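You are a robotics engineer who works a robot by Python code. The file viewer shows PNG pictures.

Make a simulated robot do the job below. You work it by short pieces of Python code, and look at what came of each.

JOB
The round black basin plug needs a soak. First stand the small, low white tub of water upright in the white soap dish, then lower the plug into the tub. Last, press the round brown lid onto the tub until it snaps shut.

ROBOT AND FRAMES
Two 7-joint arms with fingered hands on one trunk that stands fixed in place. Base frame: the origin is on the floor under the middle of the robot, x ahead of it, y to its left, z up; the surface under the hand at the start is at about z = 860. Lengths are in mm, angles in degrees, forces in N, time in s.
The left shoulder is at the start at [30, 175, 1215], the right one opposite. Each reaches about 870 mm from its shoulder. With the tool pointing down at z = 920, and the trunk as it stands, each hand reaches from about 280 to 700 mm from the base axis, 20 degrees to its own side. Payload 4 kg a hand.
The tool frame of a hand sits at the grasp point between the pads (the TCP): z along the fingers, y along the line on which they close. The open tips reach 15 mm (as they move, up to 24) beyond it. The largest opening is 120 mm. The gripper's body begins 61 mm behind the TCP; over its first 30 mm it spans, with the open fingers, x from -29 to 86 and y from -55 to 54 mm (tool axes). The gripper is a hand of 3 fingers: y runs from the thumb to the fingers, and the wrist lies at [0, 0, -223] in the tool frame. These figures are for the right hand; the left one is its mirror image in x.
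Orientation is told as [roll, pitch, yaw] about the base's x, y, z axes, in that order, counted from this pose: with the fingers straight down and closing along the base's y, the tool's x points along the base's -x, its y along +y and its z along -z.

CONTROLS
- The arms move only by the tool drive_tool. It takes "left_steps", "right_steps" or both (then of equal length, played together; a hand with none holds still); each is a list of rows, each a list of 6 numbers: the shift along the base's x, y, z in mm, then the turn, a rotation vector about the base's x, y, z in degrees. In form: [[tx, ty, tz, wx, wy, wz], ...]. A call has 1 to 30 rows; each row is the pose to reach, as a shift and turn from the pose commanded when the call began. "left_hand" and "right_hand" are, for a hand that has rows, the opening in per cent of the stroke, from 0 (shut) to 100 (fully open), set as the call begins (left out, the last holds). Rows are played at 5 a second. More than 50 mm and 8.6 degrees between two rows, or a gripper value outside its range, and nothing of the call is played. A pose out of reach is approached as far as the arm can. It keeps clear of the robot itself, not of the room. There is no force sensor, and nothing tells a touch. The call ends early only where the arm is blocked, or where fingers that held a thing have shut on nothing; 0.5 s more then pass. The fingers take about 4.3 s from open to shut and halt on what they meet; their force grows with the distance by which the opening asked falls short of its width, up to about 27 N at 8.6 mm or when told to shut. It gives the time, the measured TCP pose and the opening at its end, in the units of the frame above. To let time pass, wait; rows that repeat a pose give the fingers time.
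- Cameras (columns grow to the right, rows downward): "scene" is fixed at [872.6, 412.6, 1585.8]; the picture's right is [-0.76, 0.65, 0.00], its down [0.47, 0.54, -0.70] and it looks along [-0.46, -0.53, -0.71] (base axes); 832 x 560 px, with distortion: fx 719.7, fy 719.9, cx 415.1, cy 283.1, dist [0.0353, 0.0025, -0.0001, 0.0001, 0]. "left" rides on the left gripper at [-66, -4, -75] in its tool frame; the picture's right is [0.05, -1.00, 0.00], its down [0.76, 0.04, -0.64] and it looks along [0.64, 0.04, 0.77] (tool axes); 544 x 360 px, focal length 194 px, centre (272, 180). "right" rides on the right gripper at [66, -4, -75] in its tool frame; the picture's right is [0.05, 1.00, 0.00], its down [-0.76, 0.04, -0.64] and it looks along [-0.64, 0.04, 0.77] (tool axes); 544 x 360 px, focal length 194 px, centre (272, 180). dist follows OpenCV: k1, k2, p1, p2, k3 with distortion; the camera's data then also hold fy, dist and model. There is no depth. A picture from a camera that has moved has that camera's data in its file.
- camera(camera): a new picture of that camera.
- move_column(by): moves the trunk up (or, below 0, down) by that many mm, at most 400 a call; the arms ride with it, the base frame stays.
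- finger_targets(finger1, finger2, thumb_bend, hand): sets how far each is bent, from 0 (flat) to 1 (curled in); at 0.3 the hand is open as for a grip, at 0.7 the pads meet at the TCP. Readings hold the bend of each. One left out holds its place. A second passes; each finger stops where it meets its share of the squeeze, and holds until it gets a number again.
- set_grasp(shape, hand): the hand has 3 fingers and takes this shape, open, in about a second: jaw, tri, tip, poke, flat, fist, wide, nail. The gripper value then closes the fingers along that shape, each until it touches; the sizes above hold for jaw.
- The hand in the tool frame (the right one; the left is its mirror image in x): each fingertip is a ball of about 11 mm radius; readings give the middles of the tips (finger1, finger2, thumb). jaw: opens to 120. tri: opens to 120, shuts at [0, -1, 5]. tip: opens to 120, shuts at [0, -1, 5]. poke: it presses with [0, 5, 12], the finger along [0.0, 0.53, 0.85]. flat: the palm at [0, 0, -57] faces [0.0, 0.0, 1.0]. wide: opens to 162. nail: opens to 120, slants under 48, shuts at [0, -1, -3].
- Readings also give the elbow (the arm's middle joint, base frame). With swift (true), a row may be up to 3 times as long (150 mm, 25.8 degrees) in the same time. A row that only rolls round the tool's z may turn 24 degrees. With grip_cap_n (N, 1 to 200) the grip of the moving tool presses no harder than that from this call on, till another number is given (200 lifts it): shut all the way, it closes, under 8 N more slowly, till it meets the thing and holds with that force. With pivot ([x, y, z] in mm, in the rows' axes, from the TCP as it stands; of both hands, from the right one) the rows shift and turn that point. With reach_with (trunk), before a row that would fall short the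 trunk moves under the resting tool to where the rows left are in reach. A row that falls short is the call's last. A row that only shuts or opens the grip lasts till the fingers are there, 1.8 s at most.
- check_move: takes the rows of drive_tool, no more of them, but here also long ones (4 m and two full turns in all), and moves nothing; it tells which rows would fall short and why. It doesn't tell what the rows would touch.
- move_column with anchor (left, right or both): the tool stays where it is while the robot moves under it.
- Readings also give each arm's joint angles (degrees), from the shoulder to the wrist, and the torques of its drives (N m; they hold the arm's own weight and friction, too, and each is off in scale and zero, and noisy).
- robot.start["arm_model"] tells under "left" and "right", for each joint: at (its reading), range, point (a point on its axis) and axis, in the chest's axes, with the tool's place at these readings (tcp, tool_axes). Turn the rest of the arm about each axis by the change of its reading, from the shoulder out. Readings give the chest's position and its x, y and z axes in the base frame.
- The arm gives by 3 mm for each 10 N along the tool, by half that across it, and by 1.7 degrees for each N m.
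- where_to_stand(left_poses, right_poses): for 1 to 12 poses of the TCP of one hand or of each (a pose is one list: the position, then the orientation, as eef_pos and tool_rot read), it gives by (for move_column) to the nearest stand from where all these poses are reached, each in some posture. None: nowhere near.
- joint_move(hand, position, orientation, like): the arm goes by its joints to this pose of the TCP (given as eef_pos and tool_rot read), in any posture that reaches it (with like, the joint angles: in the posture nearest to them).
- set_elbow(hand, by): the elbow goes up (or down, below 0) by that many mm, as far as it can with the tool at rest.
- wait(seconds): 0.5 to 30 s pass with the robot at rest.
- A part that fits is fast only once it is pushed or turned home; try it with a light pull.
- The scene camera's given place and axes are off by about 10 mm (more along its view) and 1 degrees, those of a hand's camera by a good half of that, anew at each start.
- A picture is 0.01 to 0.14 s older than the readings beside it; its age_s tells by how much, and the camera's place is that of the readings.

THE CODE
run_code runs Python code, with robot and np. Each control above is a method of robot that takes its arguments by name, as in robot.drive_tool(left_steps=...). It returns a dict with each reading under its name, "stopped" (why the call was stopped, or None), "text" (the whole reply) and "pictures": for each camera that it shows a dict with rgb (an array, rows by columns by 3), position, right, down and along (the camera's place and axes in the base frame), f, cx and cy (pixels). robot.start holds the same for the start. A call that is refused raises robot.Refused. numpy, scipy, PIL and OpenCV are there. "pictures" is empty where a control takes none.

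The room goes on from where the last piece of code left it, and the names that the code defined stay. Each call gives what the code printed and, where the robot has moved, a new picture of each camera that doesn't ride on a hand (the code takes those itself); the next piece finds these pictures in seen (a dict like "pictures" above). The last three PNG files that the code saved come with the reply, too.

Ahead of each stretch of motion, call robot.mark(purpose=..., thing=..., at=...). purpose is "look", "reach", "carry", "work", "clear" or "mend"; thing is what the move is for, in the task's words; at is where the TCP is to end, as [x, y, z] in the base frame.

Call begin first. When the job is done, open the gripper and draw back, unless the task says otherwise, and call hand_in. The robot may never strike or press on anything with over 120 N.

Request:
begin()

```text
The code runs in /workdir/runs/start0.
time: 0.0
left_eef_pos: [555.7, 275.2, 1146.6]
left_tool_rot: [0.1, 0.0, 0.1]
left_finger_gap: 119.9
left_shape: jaw
left_bend: [0.3, 0.3, 0.3]
left_fingertips: [[-15.4, 70.4, 4.8], [15.1, 71.6, 4.8], [-0.2, -71.9, 3.4]]
left_joint angles: [-1.2, 36.3, -9.3, 73.5, -15.5, 69.0, 89.2]
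left_joint torques: [-4.93, -15.82, 0.94, -3.22, -0.03, 0.06, -0.14]
left_elbow: [256.5, 263.2, 1446.4]
right_eef_pos: [531.1, -197.6, 1139.8]
right_tool_rot: [-0.1, -0.1, 0.0]
right_finger_gap: 119.7
right_shape: jaw
right_bend: [0.3, 0.3, 0.3]
right_fingertips: [[15.6, 70.7, 5.1], [-15.3, 69.8, 5.2], [0.4, -71.4, 2.7]]
right_joint angles: [5.4, 33.9, 13.1, 84.5, -29.7, 67.4, -71.5]
right_joint torques: [-7.3, -14.63, 3.83, -6.26, -0.34, -0.22, 0.06]
right_elbow: [244.7, -274.1, 1451.5]
trunk travel left (down, up): [-277.0, 263.0]
chest position: [0.4, 0.3, 1214.9]
chest axes: [[1.0, 0.0004, -0.0005], [-0.0004, 1.0, 0.0], [0.0005, 0.0, 1.0]]
at 0 s; pictures: scene
```

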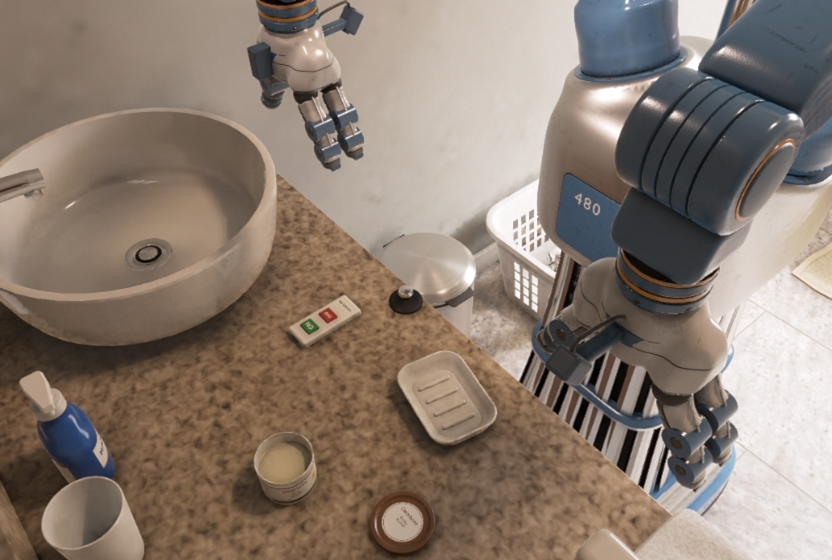

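```python
from PIL import Image
import cv2, json
print(robot.start.keys())
print({k:v for k,v in robot.start['pictures']['scene'].items() if k!='rgb'})
print(robot.start['arm_model'])
P0={}
for c in ['scene','left','right']:
    r=robot.camera(camera=c)
    P0[c]=r['pictures'][c]
    print(c,{k:v for k,v in P0[c].items() if k!='rgb'})
    Image.fromarray(P0[c]['rgb']).resize((P0[c]['rgb'].shape[1]*2,P0[c]['rgb'].shape[0]*2),Image.LANCZOS).save(c+'0.png')
```

```text
dict_keys(['stopped', 'text', 'time', 'left_eef_pos', 'left_tool_rot', 'left_finger_gap', 'left_shape', 'left_bend', 'left_fingertips', 'left_joint angles', 'left_joint torques', 'left_elbow', 'right_eef_pos', 'right_tool_rot', 'right_finger_gap', 'right_shape', 'right_bend', 'right_fingertips', 'right_joint angles', 'right_joint torques', 'right_elbow', 'trunk travel left (down, up)', 'chest position', 'chest axes', 'pictures', 'arm_model'])
{'position': array([ 872.6,  412.6, 1585.8]), 'right': array([-0.7571,  0.6533,  0.    ]), 'down': array([ 0.467 ,  0.5412, -0.6993]), 'along': array([-0.4568, -0.5294, -0.7149]), 'f': 719.7, 'cx': 415.1, 'cy': 283.1, 'fy': 719.9, 'dist': array([ 0.0353,  0.0025, -0.0001,  0.0001,  0.    ]), 'model': 'radial', 'age_s': 0.048}
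{'left': {'at': [-1.18, 36.27, -9.3, 73.51, -15.51, 68.98, 89.19], 'range': [[-129.0, 129.0], [-84.0, 118.0], [-147.0, 147.0], [2.0, 147.0], [-164.0, 164.0], [-115.0, 115.0], [-172.0, 172.0]], 'point': [[29.5, 120.1, -150.1], [29.5, 175.0, 0.2], [88.5, 201.4, 76.3], [255.0, 260.9, 232.2], [359.0, 272.1, 229.5], [554.1, 275.0, 154.9], [554.2, 275.0, 84.9]], 'axis': [[-0.0004, 0.3429, 0.9394], [0.0207, 0.9392, -0.3428], [-0.5912, -0.265, -0.7618], [-0.1098, 0.9621, -0.2495], [-0.934, -0.014, 0.3571], [-0.0149, 0.9999, 0.0003], [-0.0017, -0.0003, 1.0]], 'slides': [False, False, False, False, False, False, False], 'tcp': [554.5, 275.1, -67.7], 'tool_axes': [[-1.0, -0.0008, -0.0017], [-0.0008, 1.0, 0.0003], [0.0017, 0.0003, -1.0]]}, 'right': {'at': [5.35, 33.92, 13.05, 84.52, -29.68, 67.39, -71.48], 'range': [[-129.0, 129.0], [-84.0, 118.0], [-147.0, 147.0], [2.0, 147.0], [-164.0, 164.0], [-115.0, 115.0], [-172.0, 172.0]], 'point': [[29.5, -120.2, -150.1], [29.5, -175.0, 0.2], [84.9, -208.3, 76.3], [244.0, -274.2, 237.3], [347.1, -258.5, 228.4], [530.0, -197.2, 148.1], [530.0, -197.2, 78.1]], 'axis': [[0.0004, 0.3429, -0.9394], [0.0932, 0.9353, 0.3415], [0.5552, -0.3335, 0.7619], [-0.0959, 0.8843, 0.4569], [0.8754, 0.2935, -0.3842], [-0.3179, 0.9481, -0.0002], [0.0004, -0.0001, -1.0]], 'slides': [False, False, False, False, False, False, False], 'tcp': [530.0, -197.2, -74.5], 'tool_axes': [[-1.0, -0.0003, -0.0004], [-0.0003, 1.0, -0.0001], [0.0004, -0.0001, -1.0]]}}
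scene {'position': array([ 872.6,  412.6, 1585.8]), 'right': array([-0.7571,  0.6533,  0.    ]), 'down': array([ 0.467 ,  0.5412, -0.6993]), 'along': array([-0.4568, -0.5294, -0.7149]), 'f': 719.7, 'cx': 415.1, 'cy': 283.1, 'fy': 719.9, 'dist': array([ 0.0353,  0.0025, -0.0001,  0.0001,  0.    ]), 'model': 'radial', 'age_s': 0.048}
left {'position': array([ 622.8,  272. , 1221.6]), 'right': array([-0.0534, -0.9986, -0.0016]), 'down': array([-0.765 ,  0.0399,  0.6428]), 'along': array([-0.6418,  0.0356, -0.766 ]), 'f': 194.2, 'cx': 272.0, 'cy': 180.0, 'age_s': 0.04}
right {'position': array([ 465.9, -201.3, 1215.5]), 'right': array([-5.340e-02,  9.986e-01, -3.000e-04]), 'down': array([0.7648, 0.0412, 0.6429]), 'along': array([ 0.642 ,  0.0341, -0.7659]), 'f': 194.2, 'cx': 272.0, 'cy': 180.0, 'age_s': 0.04}
at 0 s; pictures: scene0.png, left0.png, right0.png
```

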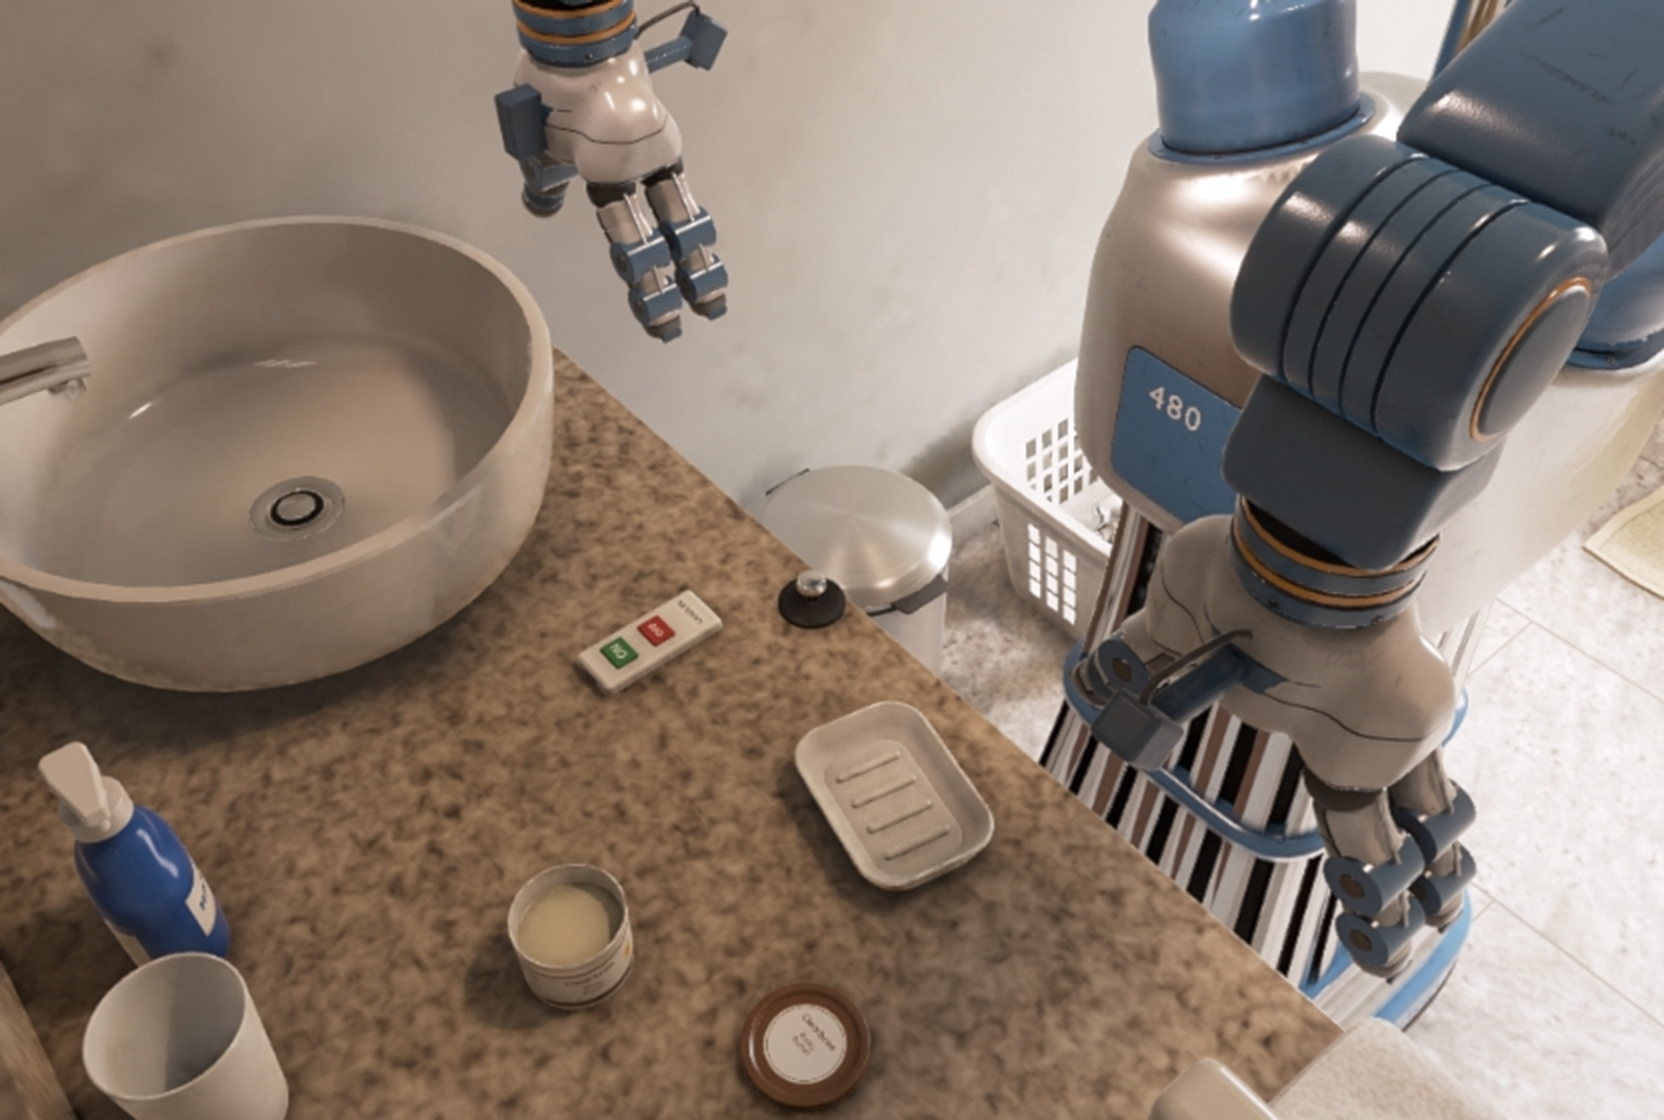

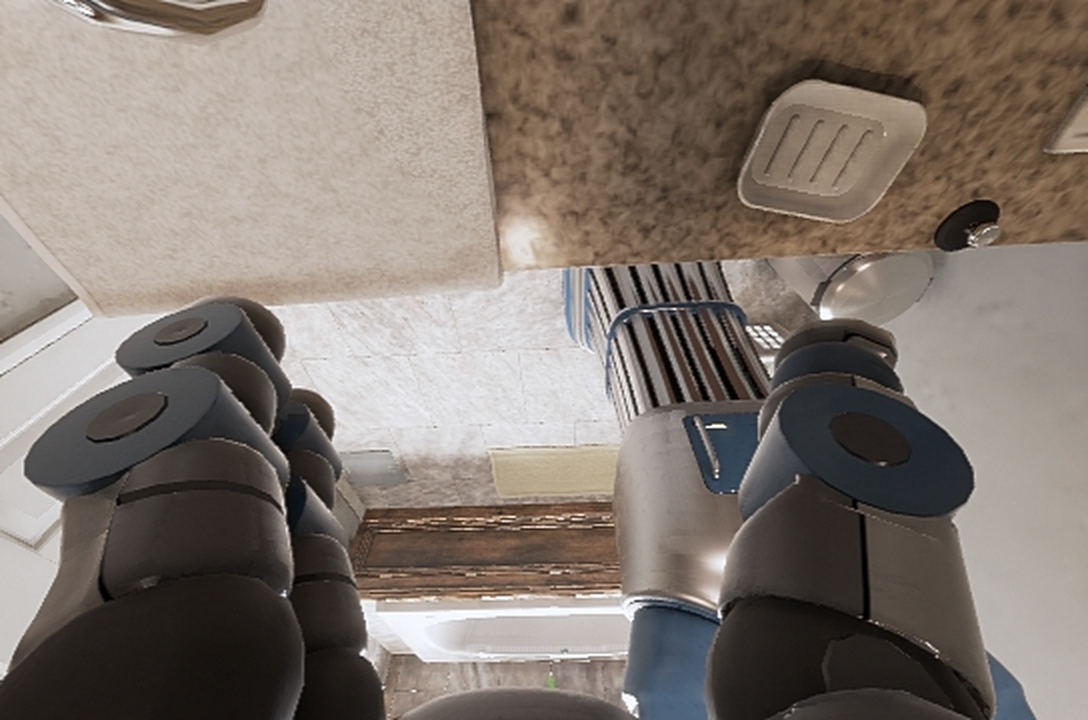

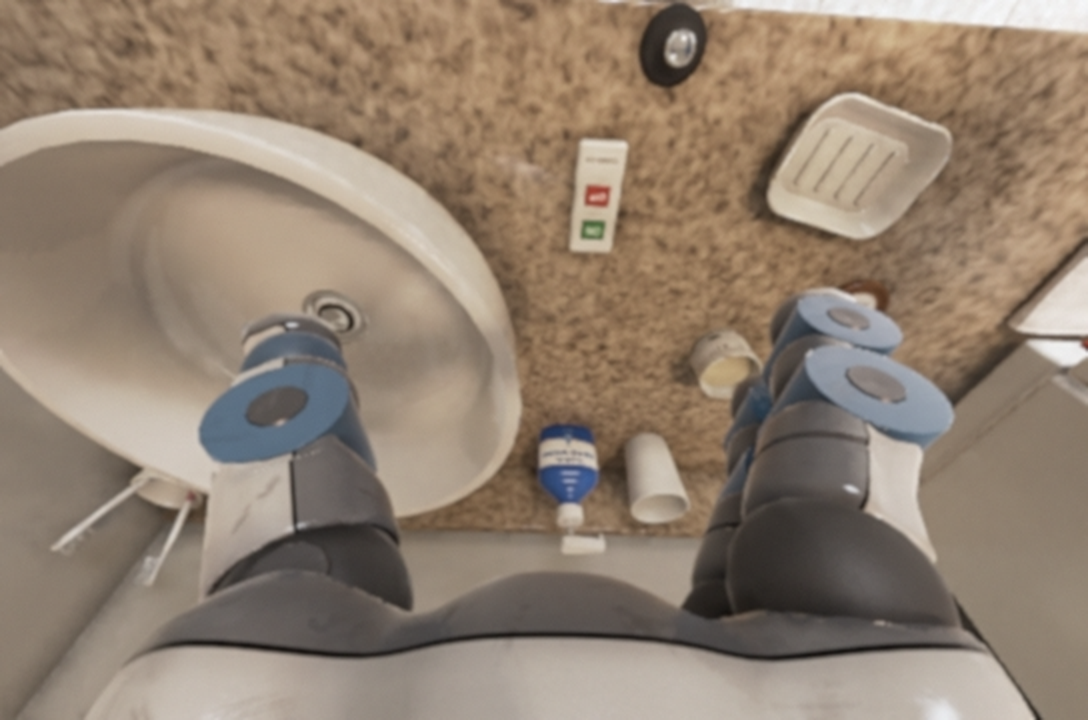

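```python
from PIL import ImageDraw
from scipy.spatial.transform import Rotation as Rot
from scipy.optimize import least_squares
def ray(p,u,v):
    if 'dist' in p:
        K=np.array([[p['f'],0,p['cx']],[0,p['fy'],p['cy']],[0,0,1]])
        x,y=cv2.undistortPoints(np.array([[[u,v]]],float),K,np.array(p['dist'],float))[0,0]
    else:
        x=(u-p['cx'])/p['f'];y=(v-p['cy'])/p['f']
    d=x*np.array(p['right'])+y*np.array(p['down'])+np.array(p['along'])
    return d/np.linalg.norm(d)
def onz(p,u,v,z):
    d=ray(p,u,v);o=np.array(p['position']);return o+d*(z-o[2])/d[2]
def proj(p,X):
    X=np.atleast_2d(np.array(X,float))-np.array(p['position'])
    x=X@np.array(p['right']);y=X@np.array(p['down']);z=X@np.array(p['along'])
    x=x/z;y=y/z
    if 'dist' in p:
        k1,k2,p1,p2,k3=p['dist'];r2=x*x+y*y
        s=1+k1*r2+k2*r2*r2+k3*r2**3
        x,y=x*s+2*p1*x*y+p2*(r2+2*x*x),y*s+p1*(r2+2*y*y)+2*p2*x*y
    return np.stack([p['f']*x+p['cx'],p.get('fy',p['f'])*y+p['cy']],1)
def tri(obs):
    A=np.zeros((3,3));b=np.zeros(3)
    for p,u,v in obs:
        d=ray(p,u,v);M=np.eye(3)-np.outer(d,d);A+=M;b+=M@np.array(p['position'])
    X=np.linalg.solve(A,b)
    return X,[np.linalg.norm(np.cross(X-np.array(p['position']),ray(p,u,v))) for p,u,v in obs]
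def crop(p,u0,v0,u1,v1,s=8,name=None,curves=(),grid=10,gain=1.0):
    a=p['rgb']
    if gain!=1.0: a=np.clip(255*(a/255.)**(1/gain),0,255).astype(np.uint8)
    im=Image.fromarray(a).crop((u0,v0,u1,v1)).resize(((u1-u0)*s,(v1-v0)*s),Image.BICUBIC)
    d=ImageDraw.Draw(im)
    if grid:
        for u in range((u0+grid-1)//grid*grid,u1,grid):
            x=(u-u0+.5)*s;d.line([(x,0),(x,8)],fill=(255,255,0));d.text((x+2,8),str(u),fill=(255,255,0))
        for v in range((v0+grid-1)//grid*grid,v1,grid):
            y=(v-v0+.5)*s;d.line([(0,y),(8,y)],fill=(255,255,0));d.text((10,y-4),str(v),fill=(255,255,0))
    cols=[(0,255,0),(255,0,0),(0,255,255),(255,0,255),(255,255,0)]
    for i,c in enumerate(curves):
        uv=proj(p,c)
        for u,v in uv:
            x=(u-u0+.5)*s;y=(v-v0+.5)*s
            d.ellipse([x-1,y-1,x+1,y+1],fill=cols[i%5])
    if name: im.save(name)
    return im
def circ(x,y,z,r,n=72):
    t=np.linspace(0,2*np.pi,n,endpoint=False)
    return np.stack([x+r*np.cos(t),y+r*np.sin(t),z+0*t],1)
def mosaic(ims,name):
    W=sum(i.width for i in ims);H=max(i.height for i in ims)
    m=Image.new('RGB',(W,H));x=0
    for i in ims: m.paste(i,(x,0));x+=i.width
    m.save(name)
S,L,R=P0['scene'],P0['left'],P0['right']
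mosaic([crop(S,240,420,330,520,9),crop(S,360,470,450,560,9)],'a.png')
mosaic([crop(S,380,275,430,325,12),crop(L,460,88,510,138,12),crop(R,312,0,362,50,12)],'b.png')
mosaic([crop(S,385,340,510,455,7),crop(L,360,25,475,120,7)],'c.png')
for n,(u,v) in dict(tub=(288,482),lid=(403,523),dish=(447,400),plug=(406,301),remote=(324,322)).items(): print(n,onz(S,u,v,860))
```

```text
tub [716.60577482  16.36762833 860.        ]
lid [651.05276085 136.17626369 860.        ]
dish [509.35889599  51.01224506 860.        ]
plug [ 440.84353126 -106.95980014  860.        ]
remote [ 548.7800273  -149.41548846  860.        ]
at 0 s; pictures: a.png, b.png, c.png
```

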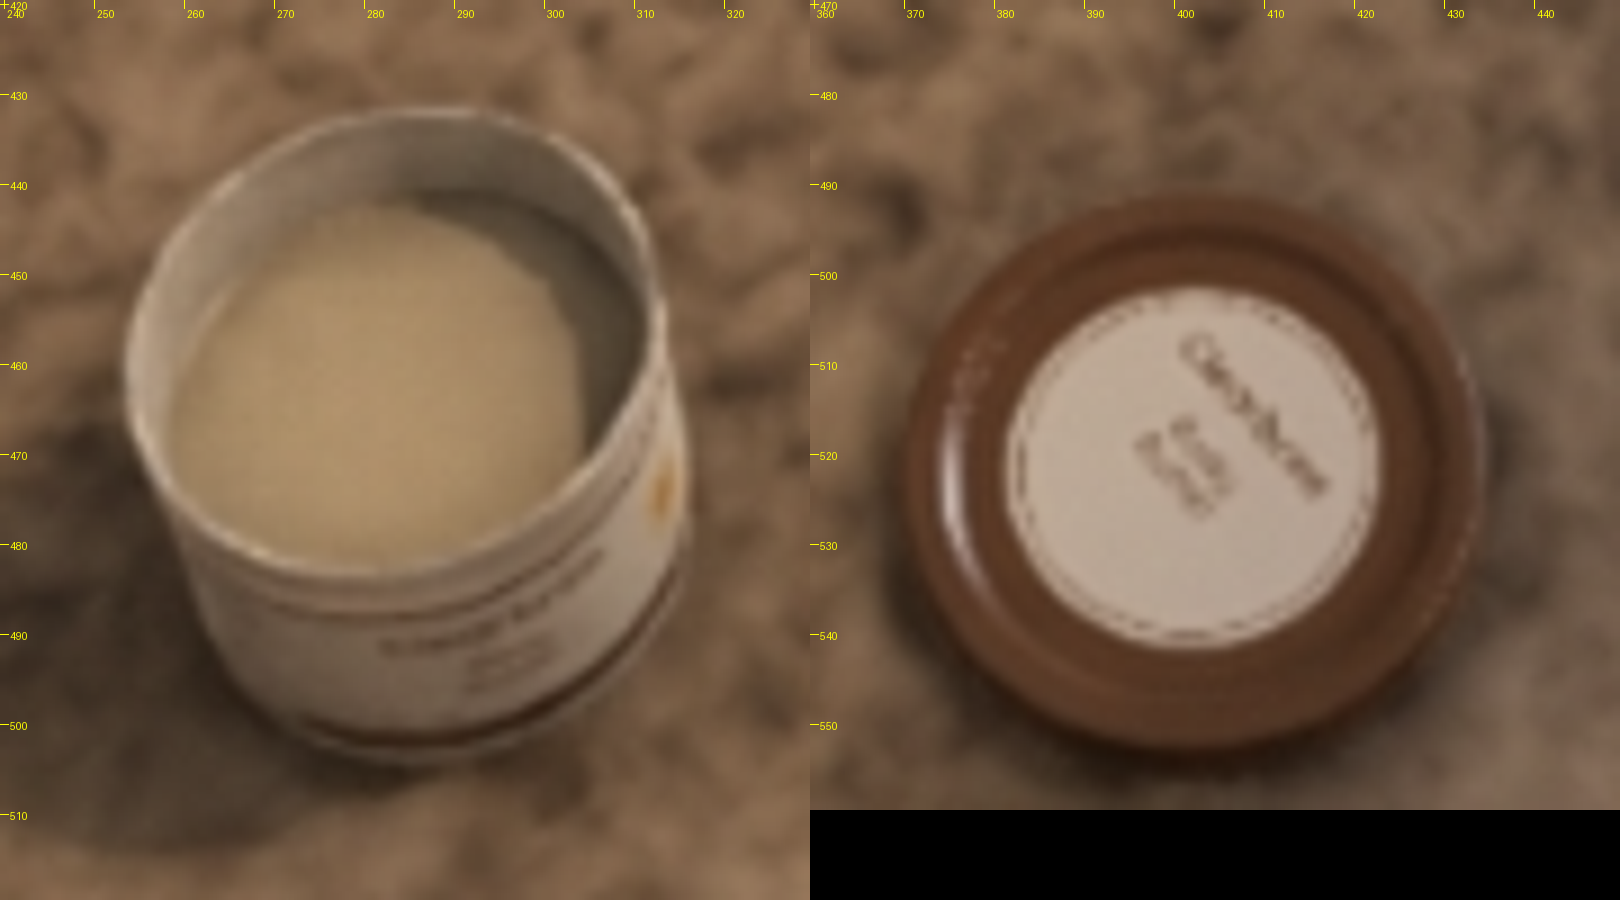

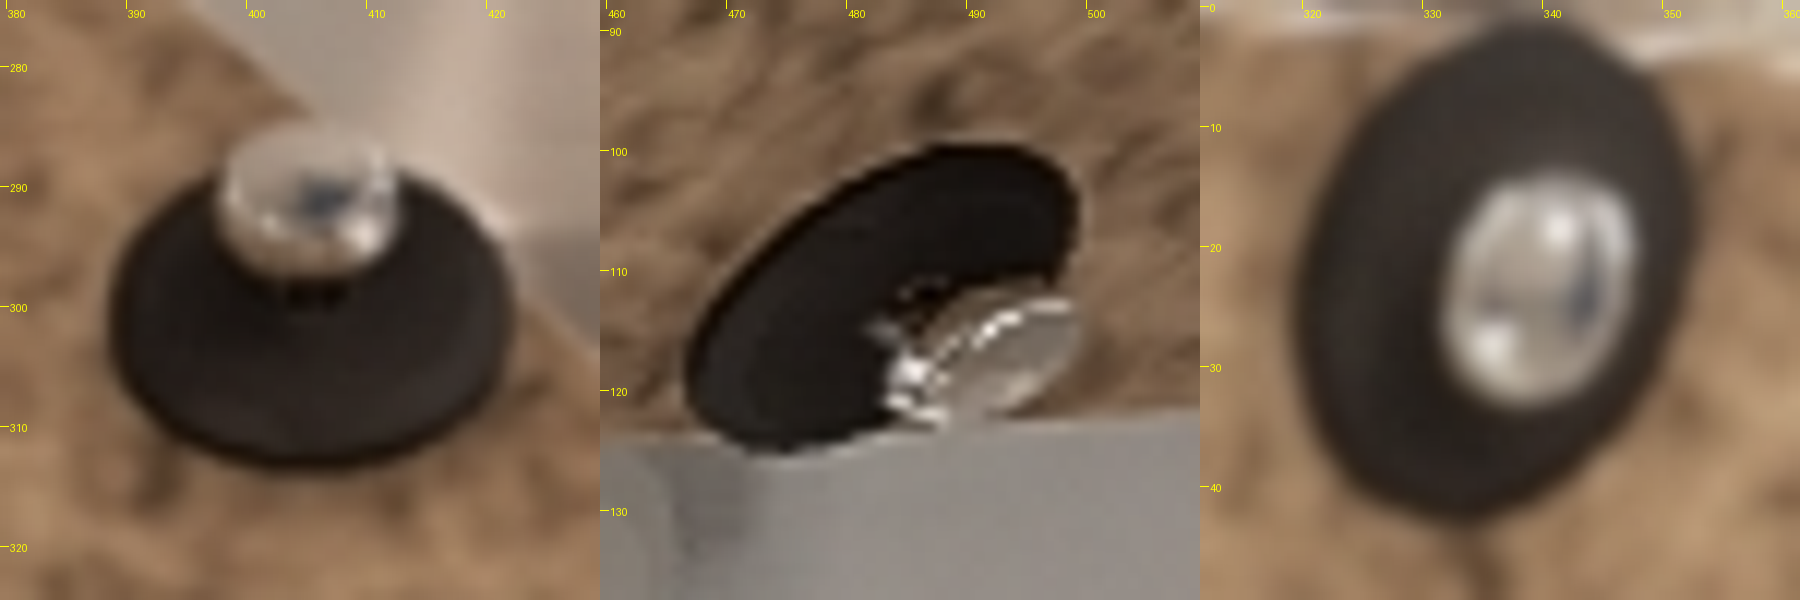

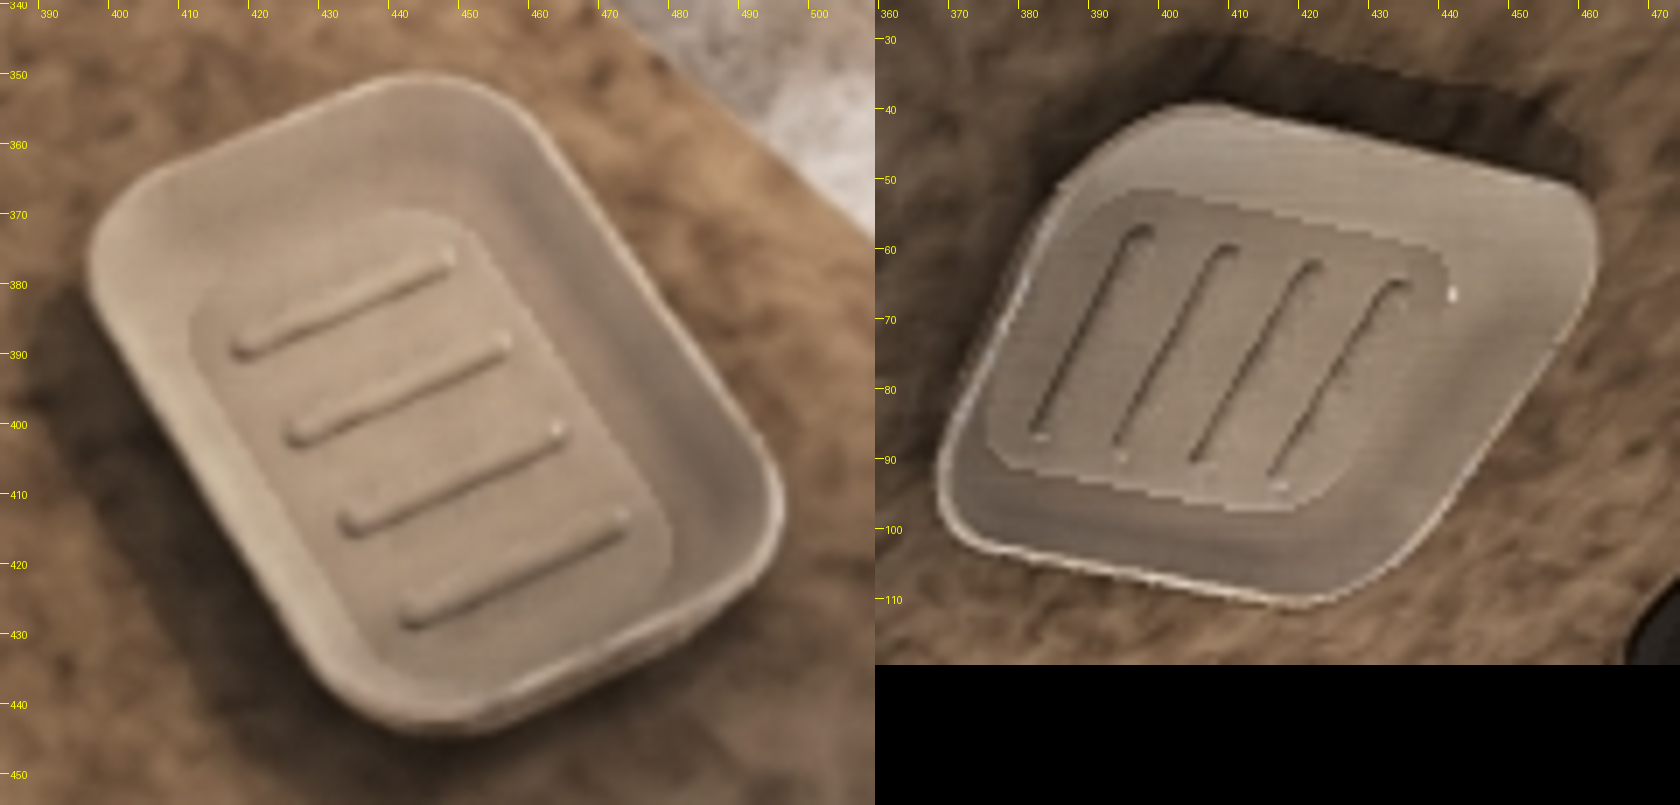

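```python
def ortho(p,z,x0=400,x1=850,y0=-250,y1=300,s=1.0):
    xs=np.arange(x1,x0,-1/s);ys=np.arange(y1,y0,-1/s)
    XX,YY=np.meshgrid(xs,ys,indexing='ij')
    X=np.stack([XX.ravel(),YY.ravel(),np.full(XX.size,z)],1)
    uv=proj(p,X).astype(np.float32)
    zz=(X-p['position'])@p['along'];uv[zz<1]=-100
    return cv2.remap(p['rgb'],uv[:,0].reshape(XX.shape),uv[:,1].reshape(XX.shape),cv2.INTER_CUBIC)
mosaic([Image.fromarray(ortho(p,860,s=1.1)) for p in (S,L,R)],'a.png')
mosaic([crop(R,375,35,485,130,7),crop(R,335,155,395,210,10)],'b.png')
mosaic([crop(R,270,60,330,135,9),crop(S,280,285,370,355,9)],'c.png')
```

```text
at 0 s; pictures: a.png, b.png, c.png
```

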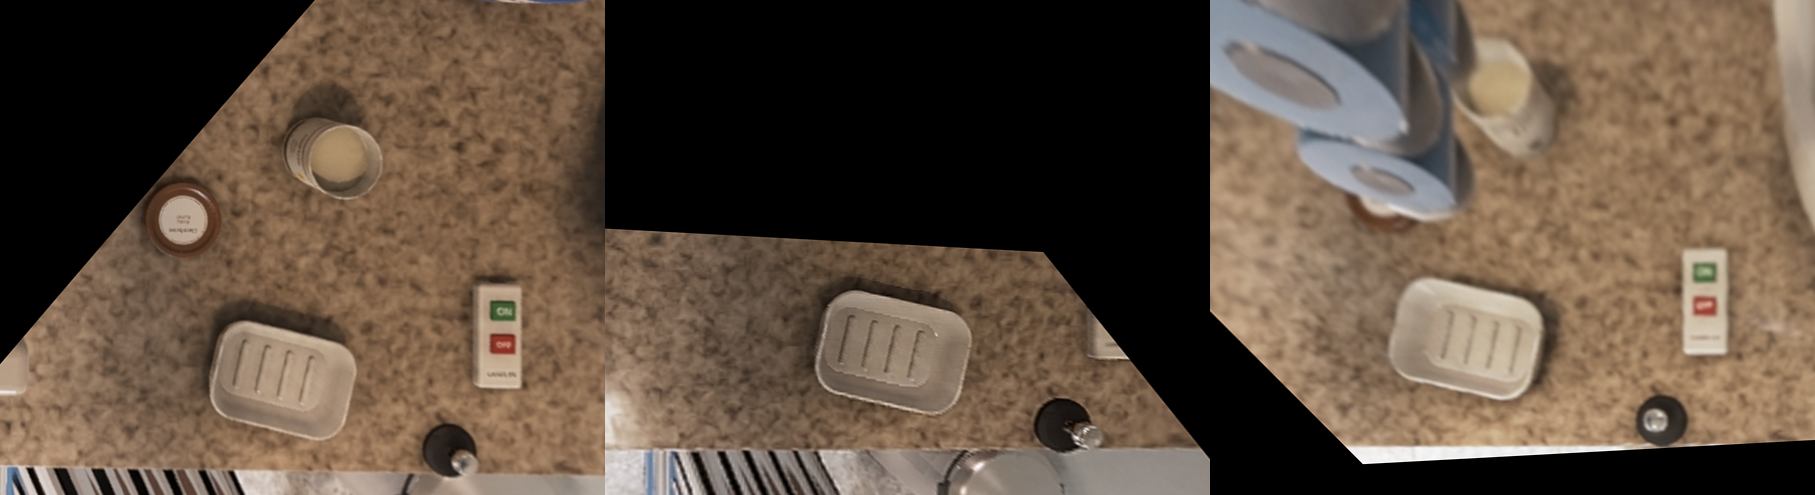

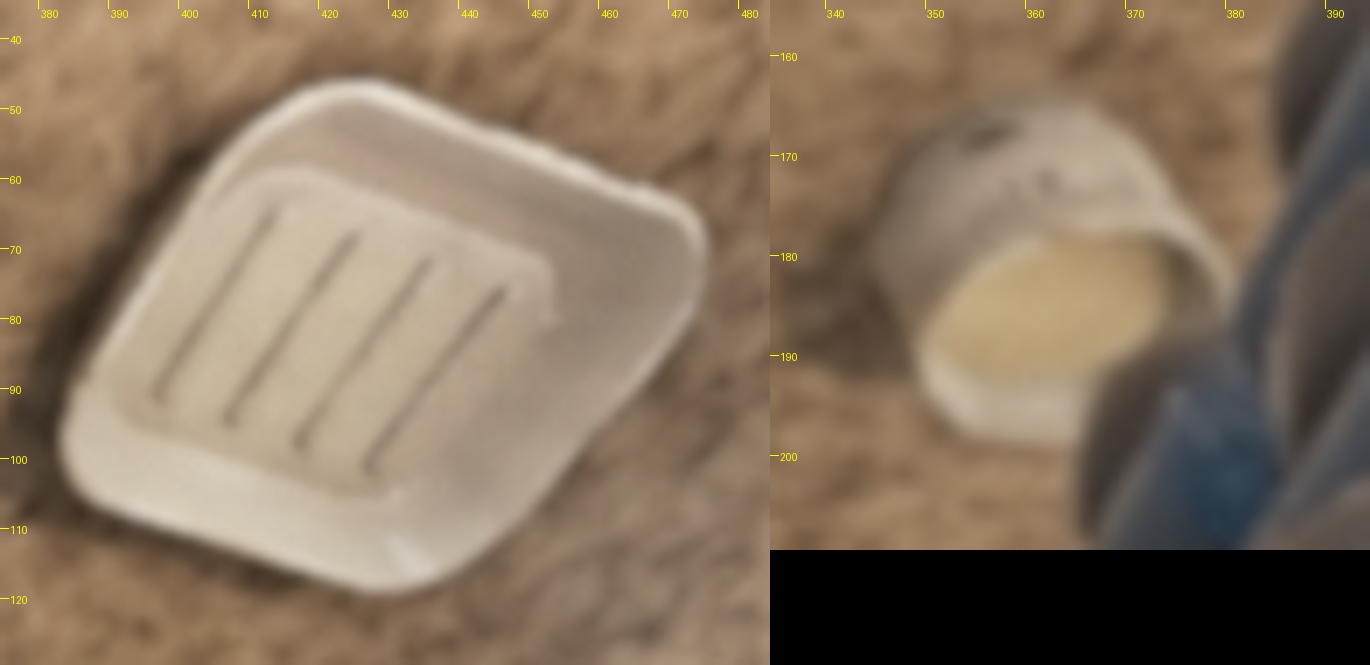

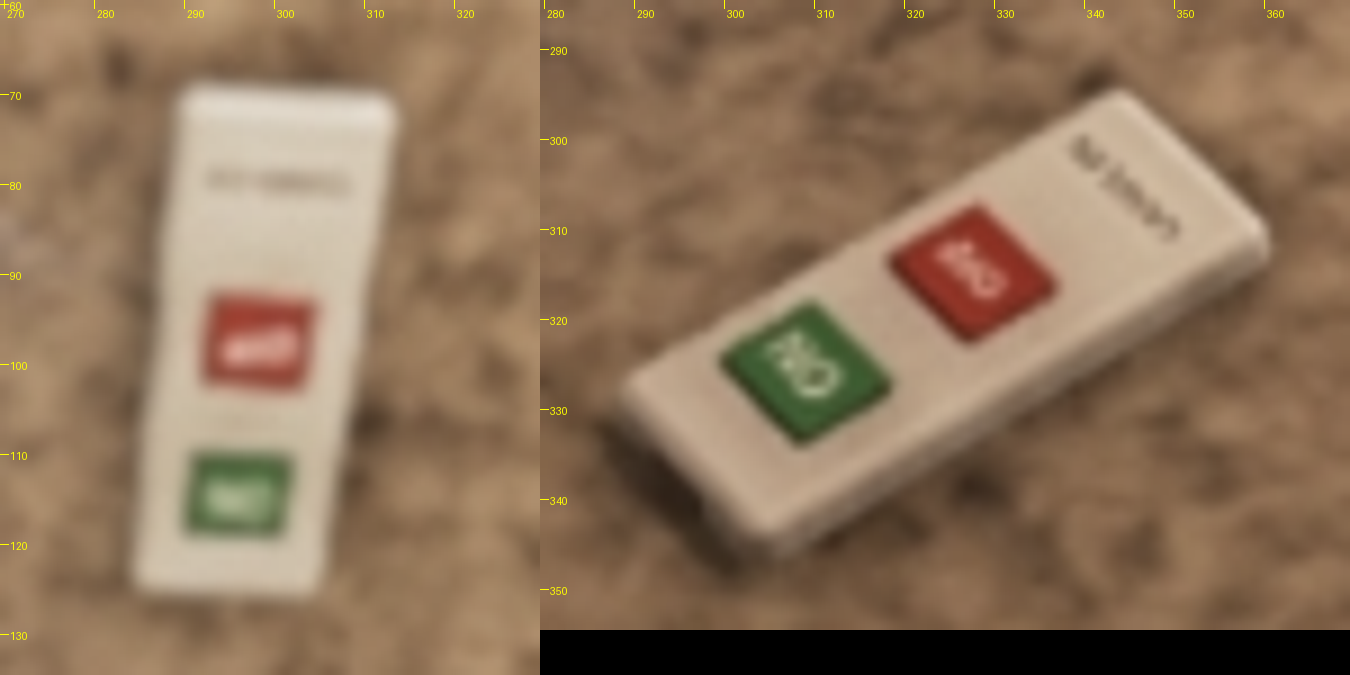

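```python
CAL={'scene':np.zeros(6),'left':np.zeros(6),'right':np.zeros(6)};ZC=860.
def corr(p,c):
    M=np.stack([p['right'],p['down'],p['along']],1)
    U,_,Vt=np.linalg.svd(M);M=U@Vt
    M2=M@Rot.from_rotvec(np.radians(c[3:])).as_matrix()
    q=dict(p);q['position']=np.array(p['position'])+M@c[:3];q['right'],q['down'],q['along']=M2.T
    return q
PICS={}
def add(name,cam,p):
    q=dict(p);q['cam']=cam;PICS[name]=q
def C(name): return corr(PICS[name],CAL[PICS[name]['cam']])
add('S0','scene',S);add('L0','left',L);add('R0','right',R)
def prep(im,s1=1.5,s2=8):
    g=cv2.cvtColor(im,cv2.COLOR_RGB2GRAY).astype(np.float32)
    g=np.log(g+8)
    return cv2.GaussianBlur(g,(0,0),s1)-cv2.GaussianBlur(g,(0,0),s2)
def cmask(im):
    f=cv2.GaussianBlur(im,(0,0),2).astype(float)+1e-3
    return (f[...,0]/f[...,2]>1.3)&(f[...,0]/f[...,1]<1.5)&(f[...,0]/f[...,1]>1.17)&(f[...,0]>45)
def match(a,b,search=35,h=22,step=22,th=0.6,x0=400,x1=900,y0=-300,y1=300):
    pa,pb=C(a),C(b)
    A=ortho(pa,ZC,x0,x1,y0,y1);B=ortho(pb,ZC,x0,x1,y0,y1)
    ma,mb=cmask(A),cmask(B);ga,gb=prep(A),prep(B)
    gb=cv2.copyMakeBorder(gb,search,search,search,search,cv2.BORDER_CONSTANT,value=0)
    mb=np.pad(mb,search)
    out=[]
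    for i in range(h,A.shape[0]-h,step):
        for j in range(h,A.shape[1]-h,step):
            if ma[i-h:i+h+1,j-h:j+h+1].mean()<0.985: continue
            T=ga[i-h:i+h+1,j-h:j+h+1];W=gb[i-h:i+h+1+2*search,j-h:j+h+1+2*search]
            r=cv2.matchTemplate(W,T,cv2.TM_CCOEFF_NORMED)
            k,l=np.unravel_index(r.argmax(),r.shape)
            if r[k,l]<th or k in(0,r.shape[0]-1) or l in(0,r.shape[1]-1): continue
            if mb[i-h+k:i+h+1+k,j-h+l:j+h+1+l].mean()<0.985: continue
            dk=0.5*(r[k-1,l]-r[k+1,l])/(r[k-1,l]-2*r[k,l]+r[k+1,l]);dl=0.5*(r[k,l-1]-r[k,l+1])/(r[k,l-1]-2*r[k,l]+r[k,l+1])
            Xa=np.array([x1-i,y1-j,ZC]);Xb=np.array([x1-(i+k+dk-search),y1-(j+l+dl-search),ZC])
            out.append((a,b,proj(pa,Xa)[0],proj(pb,Xb)[0],r[k,l],Xa,Xb-Xa))
    return out
MM=[]
for a,b in [('S0','L0'),('S0','R0'),('L0','R0')]:
    m=match(a,b);print(a,b,len(m),np.median([x[6] for x in m],0) if m else None,np.std([x[6] for x in m],0) if m else None);MM+=m
def rays(p,uv):
    uv=np.array(uv,float).reshape(-1,2)
    if 'dist' in p:
        K=np.array([[p['f'],0,p['cx']],[0,p['fy'],p['cy']],[0,0,1]])
        xy=cv2.undistortPoints(uv[:,None,:],K,np.array(p['dist'],float))[:,0]
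    else: xy=(uv-[p['cx'],p['cy']])/p['f']
    return xy[:,:1]*p['right']+xy[:,1:]*p['down']+p['along']
def onzs(p,uv,z):
    d=rays(p,uv);o=p['position'];return o+d*((z-o[2])/d[:,2:])
EXTRA=[]  # (pic, uv, X, sigma_px)
def bundle(MM,zs=5,verbose=True):
    global ZC
    groups={}
    for m in MM: groups.setdefault((m[0],m[1]),[]).append(m)
    G=[(a,b,np.array([m[2] for m in g]),np.array([m[3] for m in g])) for (a,b),g in groups.items()]
    names=[n for n in sorted({g[0] for g in G}|{g[1] for g in G}) if PICS[n]['cam']!='scene']
    cams=['scene','left','right']
    def res(x,split=False):
        cal={c:x[6*i:6*i+6] for i,c in enumerate(cams)};z=x[18]
        per={n:x[19+6*i:25+6*i] for i,n in enumerate(names)}
        def cc(n): return corr(PICS[n],cal[PICS[n]['cam']]+per.get(n,0))
        r=[]
        for a,b,ua,ub in G:
            d=(onzs(cc(a),ua,z)-onzs(cc(b),ub,z))[:,:2]
            r.append(d.ravel())
        if split: return r
        r=[np.sign(q)*np.sqrt(np.log1p((q/0.8)**2)) for q in r]
        for n,uv,X,s in EXTRA: r.append((proj(cc(n),X)[0]-uv)/s)
        r.append(cal['scene']/[6,6,10,.6,.6,.6])
        for c in cams[1:]: r.append(cal[c]/[3,3,4,.35,.35,.35])
        for n in names: r.append(per[n]/[.4,.4,.4,.1,.1,.1])
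        r.append([(z-860)/zs])
        return np.concatenate(r)
    x0=np.concatenate([CAL[c] for c in cams]+[[ZC],np.zeros(6*len(names))])
    s=least_squares(res,x0)
    x=s.x
    for i,c in enumerate(cams): CAL[c]=x[6*i:6*i+6]
    ZC=x[18]
    sd=np.sqrt(np.diag(np.linalg.inv(s.jac.T@s.jac)))
    if verbose:
        for i,c in enumerate(cams): print(c,CAL[c].round(2),sd[6*i:6*i+6].round(2))
        print('ZC',ZC,sd[18])
        for g,r in zip(G,res(x,True)): print(g[0],g[1],len(r)//2,'med',np.median(np.abs(r)).round(2))
np.set_printoptions(suppress=True,precision=2,linewidth=150)
bundle(MM)
MM=[]
for a,b in [('S0','L0'),('S0','R0'),('L0','R0')]:
    m=match(a,b,search=8,h=16,step=16);print(a,b,len(m));MM+=m
bundle(MM)
mosaic([Image.fromarray(ortho(C(p),ZC,s=1.1)) for p in ('S0','L0','R0')],'a.png')
```

```text
S0 L0 46 [18.67989103  1.92745157  0.        ] [2.56733707 3.54549987 0.        ]
S0 R0 147 [23.63333079 -3.26492196  0.        ] [2.32061029 0.74209617 0.        ]
L0 R0 30 [ 1.35663459 -4.79771058  0.        ] [1.06211096 3.4472951  0.        ]
scene [  3.71  -1.89 -17.73  -0.61  -1.36  -0.16] [2.96 2.29 5.08 0.05 0.16 0.16]
left [ 3.42 -4.64  4.49 -0.16 -0.02  0.11] [2.53 2.27 2.48 0.22 0.2  0.19]
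right [ 2.4   0.86 -5.76 -0.2  -0.2  -0.06] [2.68 2.36 2.53 0.11 0.17 0.18]
ZC 861.1627902170363 2.9901750351168737
S0 L0 46 med 0.09
S0 R0 147 med 0.09
L0 R0 30 med 0.15
S0 L0 124
S0 R0 344
L0 R0 77
scene [  4.61  -2.43 -16.31  -0.62  -1.4   -0.15] [2.78 2.18 5.04 0.03 0.15 0.15]
left [ 3.82 -5.05  4.37 -0.3  -0.02  0.11] [2.52 2.21 2.39 0.15 0.17 0.18]
right [ 2.8   0.84 -5.79 -0.19 -0.2  -0.07] [2.67 2.34 2.48 0.1  0.16 0.18]
ZC 861.7601275410498 2.9309188393353947
S0 L0 124 med 0.06
S0 R0 344 med 0.09
L0 R0 77 med 0.09
at 0 s; pictures: a.png
```

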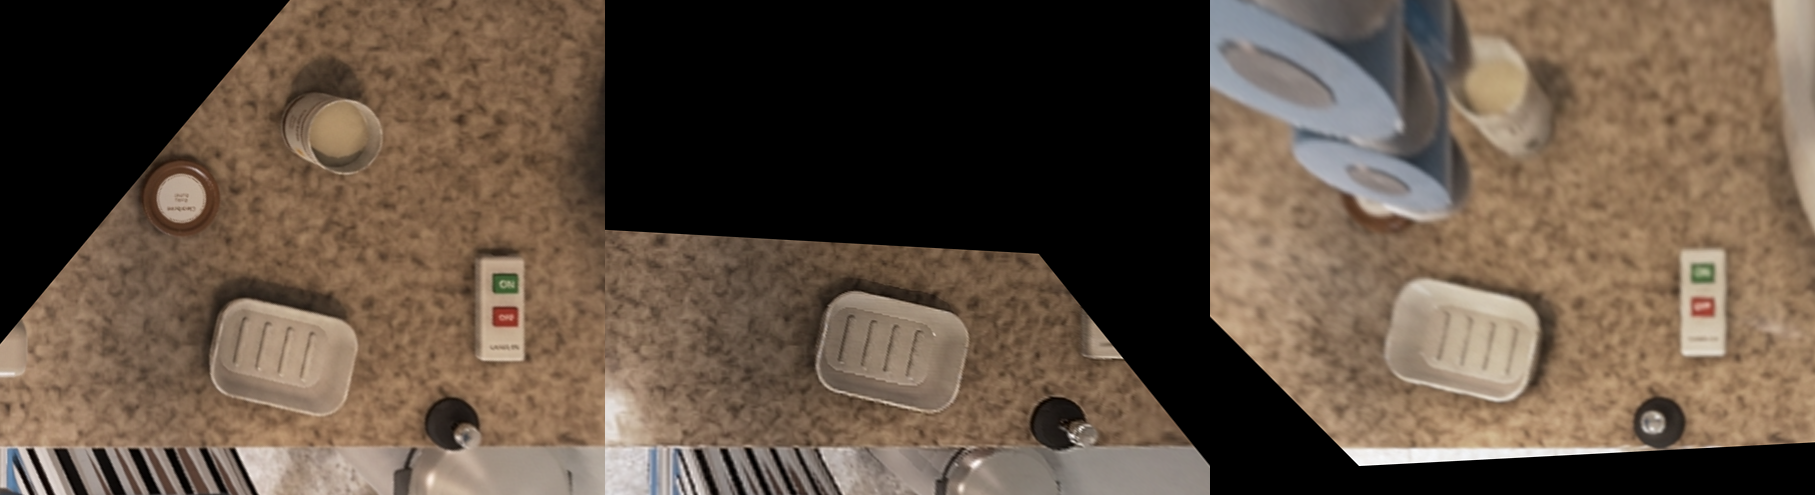

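```python
def px(u0,v0,s,pts,xoff=0): return np.array([[(x-xoff)/s+u0-.5,y/s+v0-.5] for x,y in pts])
def fitcirc(obs,z=None,r=None,z0=None):
    def unpack(x):
        x=list(x);cx,cy=x[:2];k=2
        zz=z;rr=r
        if z is None: zz=x[k];k+=1
        if r is None: rr=x[k]
        return cx,cy,zz,rr
    def res(x):
        cx,cy,zz,rr=unpack(x)
        return np.concatenate([np.linalg.norm(onzs(C(n),uv,zz)[:,:2]-[cx,cy],axis=1)-rr for n,uv in obs])
    zi=z if z is not None else (z0 or ZC+20)
    Q=onzs(C(obs[0][0]),obs[0][1],zi);c=Q.mean(0)
    x0=[c[0],c[1]]+([zi] if z is None else [])+([np.linalg.norm(Q-c,axis=1).mean()] if r is None else [])
    s=least_squares(res,x0,loss='soft_l1',f_scale=0.5)
    return np.array(unpack(s.x)),np.abs(s.fun).mean().round(2)
OB={}
OB['tubrim']=[('S0',px(240,420,9,[(430,109),(520,122),(590,165),(640,230),(660,310),(645,390),(590,465),(500,535),(420,568),(350,575),(260,552),(180,505),(138,430),(128,360),(150,275),(210,200),(320,130)])),
 ('R0',px(335,155,10,[(925,370),(935,300),(1000,250),(1100,217),(1180,225),(1225,275),(960,425),(1040,440)],770))]
print('tubrim',fitcirc(OB['tubrim']))
OB['tubbase']=[('S0',px(240,420,9,[(230,680),(300,735),(400,765),(480,757),(580,705),(650,640),(685,570)]))]
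print('tubbase',fitcirc(OB['tubbase'],z=ZC+1))
OB['water']=[('S0',px(240,420,9,[(420,190),(480,190),(560,220),(625,275),(235,285),(185,370),(310,215)]))]
for z in (885,890,895,900): print('water',fitcirc(OB['water'],z=z))
OB['lidlabel']=[('S0',px(360,470,9,[(1190,287),(1300,320),(1365,395),(1382,470),(1350,570),(1280,630),(1190,650),(1090,620),(1025,550),(1005,470),(1030,380),(1100,312)],810))]
for z in (866,870,874): print('lidlabel',fitcirc(OB['lidlabel'],z=z))
OB['lidtop']=[('S0',px(360,470,9,[(905,450),(935,340),(1020,245),(1120,200),(1200,192),(1300,212),(1400,280),(1460,360),(1485,450)],810))]
OB['lidbot']=[('S0',px(360,470,9,[(925,580),(990,680),(1080,735),(1190,757),(1300,735),(1400,670),(1465,580)],810))]
for z in (866,870,874): print('lidtop',fitcirc(OB['lidtop'],z=z))
print('lidbot',fitcirc(OB['lidbot'],z=ZC))
OB['plug']=[('S0',px(380,275,12,[(108,320),(130,240),(200,175),(420,175),(490,235),(515,320),(490,400),(410,458),(310,475),(210,455),(135,395)])),
 ('L0',px(460,88,12,[(685,385),(720,290),(800,210),(900,155),(990,143),(1060,170),(1080,220),(1060,275),(860,440),(770,455),(705,430)],600)),
 ('R0',px(312,0,12,[(1530,18),(1620,55),(1680,140),(1697,220),(1675,350),(1610,450),(1530,505),(1450,525),(1350,480),(1300,390),(1295,290),(1330,170),(1400,75)],1200))]
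print('plug',fitcirc(OB['plug']))
OB['knob']=[('S0',px(380,275,12,[(217,205),(240,150),(310,122),(380,150),(400,205),(375,260),(310,282),(240,260)])),
 ('L0',px(460,88,12,[(887,400),(915,340),(980,290),(1040,280),(1080,315),(1050,375),(990,412),(930,425)],600)),
 ('R0',px(312,0,12,[(1560,172),(1620,195),(1637,260),(1610,360),(1530,407),(1465,380),(1443,310),(1475,210)],1200))]
print('knob',fitcirc(OB['knob']))
# dish rib ends
sa=px(385,340,7,[(240,349),(294,436),(349,523),(410,618),(448,260),(503,344),(559,432),(620,520)])
la=px(360,25,7,[(1400,291),(1313,272),(1228,254),(1143,236),(1280,480),(1200,465),(1122,450),(1042,433)],875)
RIB=[]
for a,b in zip(sa,la):
    X,e=tri([(C('S0'),*a),(C('L0'),*b)]);RIB.append(X);print(X,np.round(e,2))
print(np.mean(RIB,0))
ims=[]
for z in (880,884,888):
    o=[cv2.cvtColor(ortho(C(p),z,460,610,-40,130,3.5),cv2.COLOR_RGB2GRAY) for p in ('S0','L0','R0')]
    ims.append(Image.fromarray(np.stack([cv2.normalize(k,None,0,255,cv2.NORM_MINMAX) for k in o],2)))
mosaic(ims,'a.png')
```

```text
tubrim (array([735.44,  14.86, 909.54,  31.46]), np.float64(0.52))
tubbase (array([735.95,  14.72, 862.76,  31.01]), np.float64(0.2))
water (array([733.14,   8.94, 885.  ,  29.02]), np.float64(0.3))
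water (array([734.13,  11.84, 890.  ,  28.81]), np.float64(0.3))
water (array([735.13,  14.74, 895.  ,  28.61]), np.float64(0.3))
water (array([736.12,  17.63, 900.  ,  28.4 ]), np.float64(0.3))
lidlabel (array([671.33, 137.33, 866.  ,  22.41]), np.float64(0.16))
lidlabel (array([672.45, 138.89, 870.  ,  22.28]), np.float64(0.16))
lidlabel (array([673.56, 140.45, 874.  ,  22.16]), np.float64(0.16))
lidtop (array([671.33, 136.76, 866.  ,  34.55]), np.float64(0.28))
lidtop (array([672.45, 138.32, 870.  ,  34.36]), np.float64(0.28))
lidtop (array([673.56, 139.88, 874.  ,  34.17]), np.float64(0.28))
lidbot (array([670.24, 136.26, 861.76,  34.62]), np.float64(0.11))
plug (array([ 466.36, -108.58,  864.12,   24.  ]), np.float64(0.67))
knob (array([ 466.54, -108.18,  883.59,   11.27]), np.float64(0.57))
[550.    20.12 870.3 ] [0.45 0.45]
[554.38  39.92 869.24] [0.08 0.08]
[558.77  59.67 869.09] [0.17 0.17]
[563.67  80.79 870.63] [0.23 0.23]
[511.52  31.62 873.79] [0.06 0.06]
[515.15  50.29 871.43] [0.13 0.13]
[519.19  69.26 869.8 ] [0.02 0.02]
[524.76  90.62 872.47] [0.18 0.18]
[537.18  55.29 870.84]
at 0 s; pictures: a.png
```

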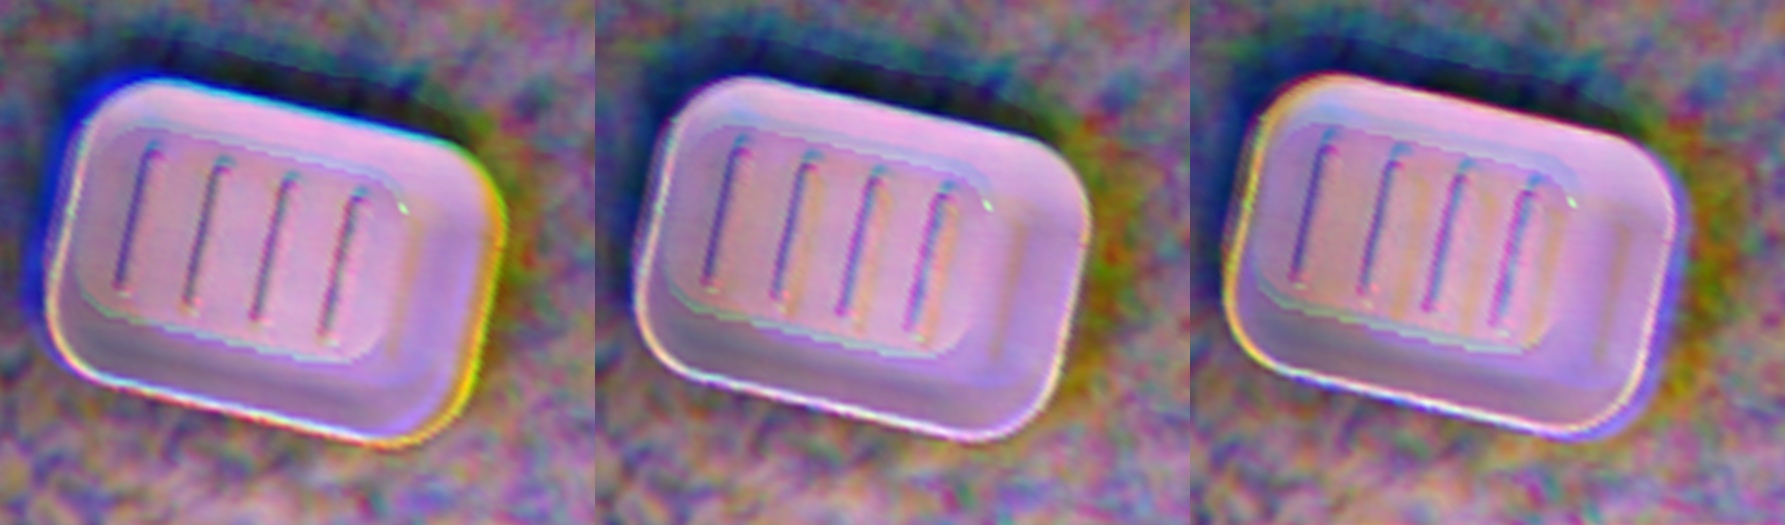

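```python
R0m=np.diag([-1.,1,-1])
def Rm(rpy): return Rot.from_euler('xyz',rpy,degrees=True).as_matrix()@R0m
def rpy_of(M): return Rot.from_matrix(M@R0m.T).as_euler('xyz',degrees=True)
def tips(r,h): return np.array(r[h+'_eef_pos'])+np.array(r[h+'_fingertips'])@Rm(r[h+'_tool_rot']).T
def ball(p,X,r=11,n=40):
    d=X-p['position'];d/=np.linalg.norm(d);a=np.cross(d,[0.3,0.2,1]);a/=np.linalg.norm(a);b=np.cross(d,a)
    t=np.linspace(0,2*np.pi,n,endpoint=False)
    return X+r*(np.outer(np.cos(t),a)+np.outer(np.sin(t),b))
st=robot.start
cs=C('S0')
mosaic([crop(cs,240,40,380,180,6,curves=[ball(cs,X) for X in tips(st,'right')],gain=1.4),crop(cs,630,360,760,500,6,curves=[ball(cs,X) for X in tips(st,'left')],gain=1.4)],'a.png')
cl=C('L0');cr=C('R0')
mosaic([crop(cl,40,130,200,290,5,curves=[ball(cl,X) for X in tips(st,'left')],gain=1.6),crop(cl,350,130,510,290,5,curves=[ball(cl,X) for X in tips(st,'left')],gain=1.6)],'b.png')
mosaic([crop(cr,70,130,230,290,5,curves=[ball(cr,X) for X in tips(st,'right')]),crop(cr,340,130,500,290,5,curves=[ball(cr,X) for X in tips(st,'right')])],'c.png')
for t in (20,25,30,35,40):
    r=robot.where_to_stand(left_poses=[[732,15,900,0,-t,-12],[533,53,908,0,-t,-12]]);print(t,r['text'])
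for t in (0,3,5,8):
    r=robot.where_to_stand(left_poses=[[672,138,882,0,-t,0],[536,53,935,0,-t,0]]);print('lid',t,r['text'])
```

```text
20 by: None
25 by: None
30 by: -100.0
35 by: -100.0
40 by: -100.0
lid 0 by: None
lid 3 by: None
lid 5 by: None
lid 8 by: None
at 0 s; pictures: scene, a.png, b.png, c.png
```

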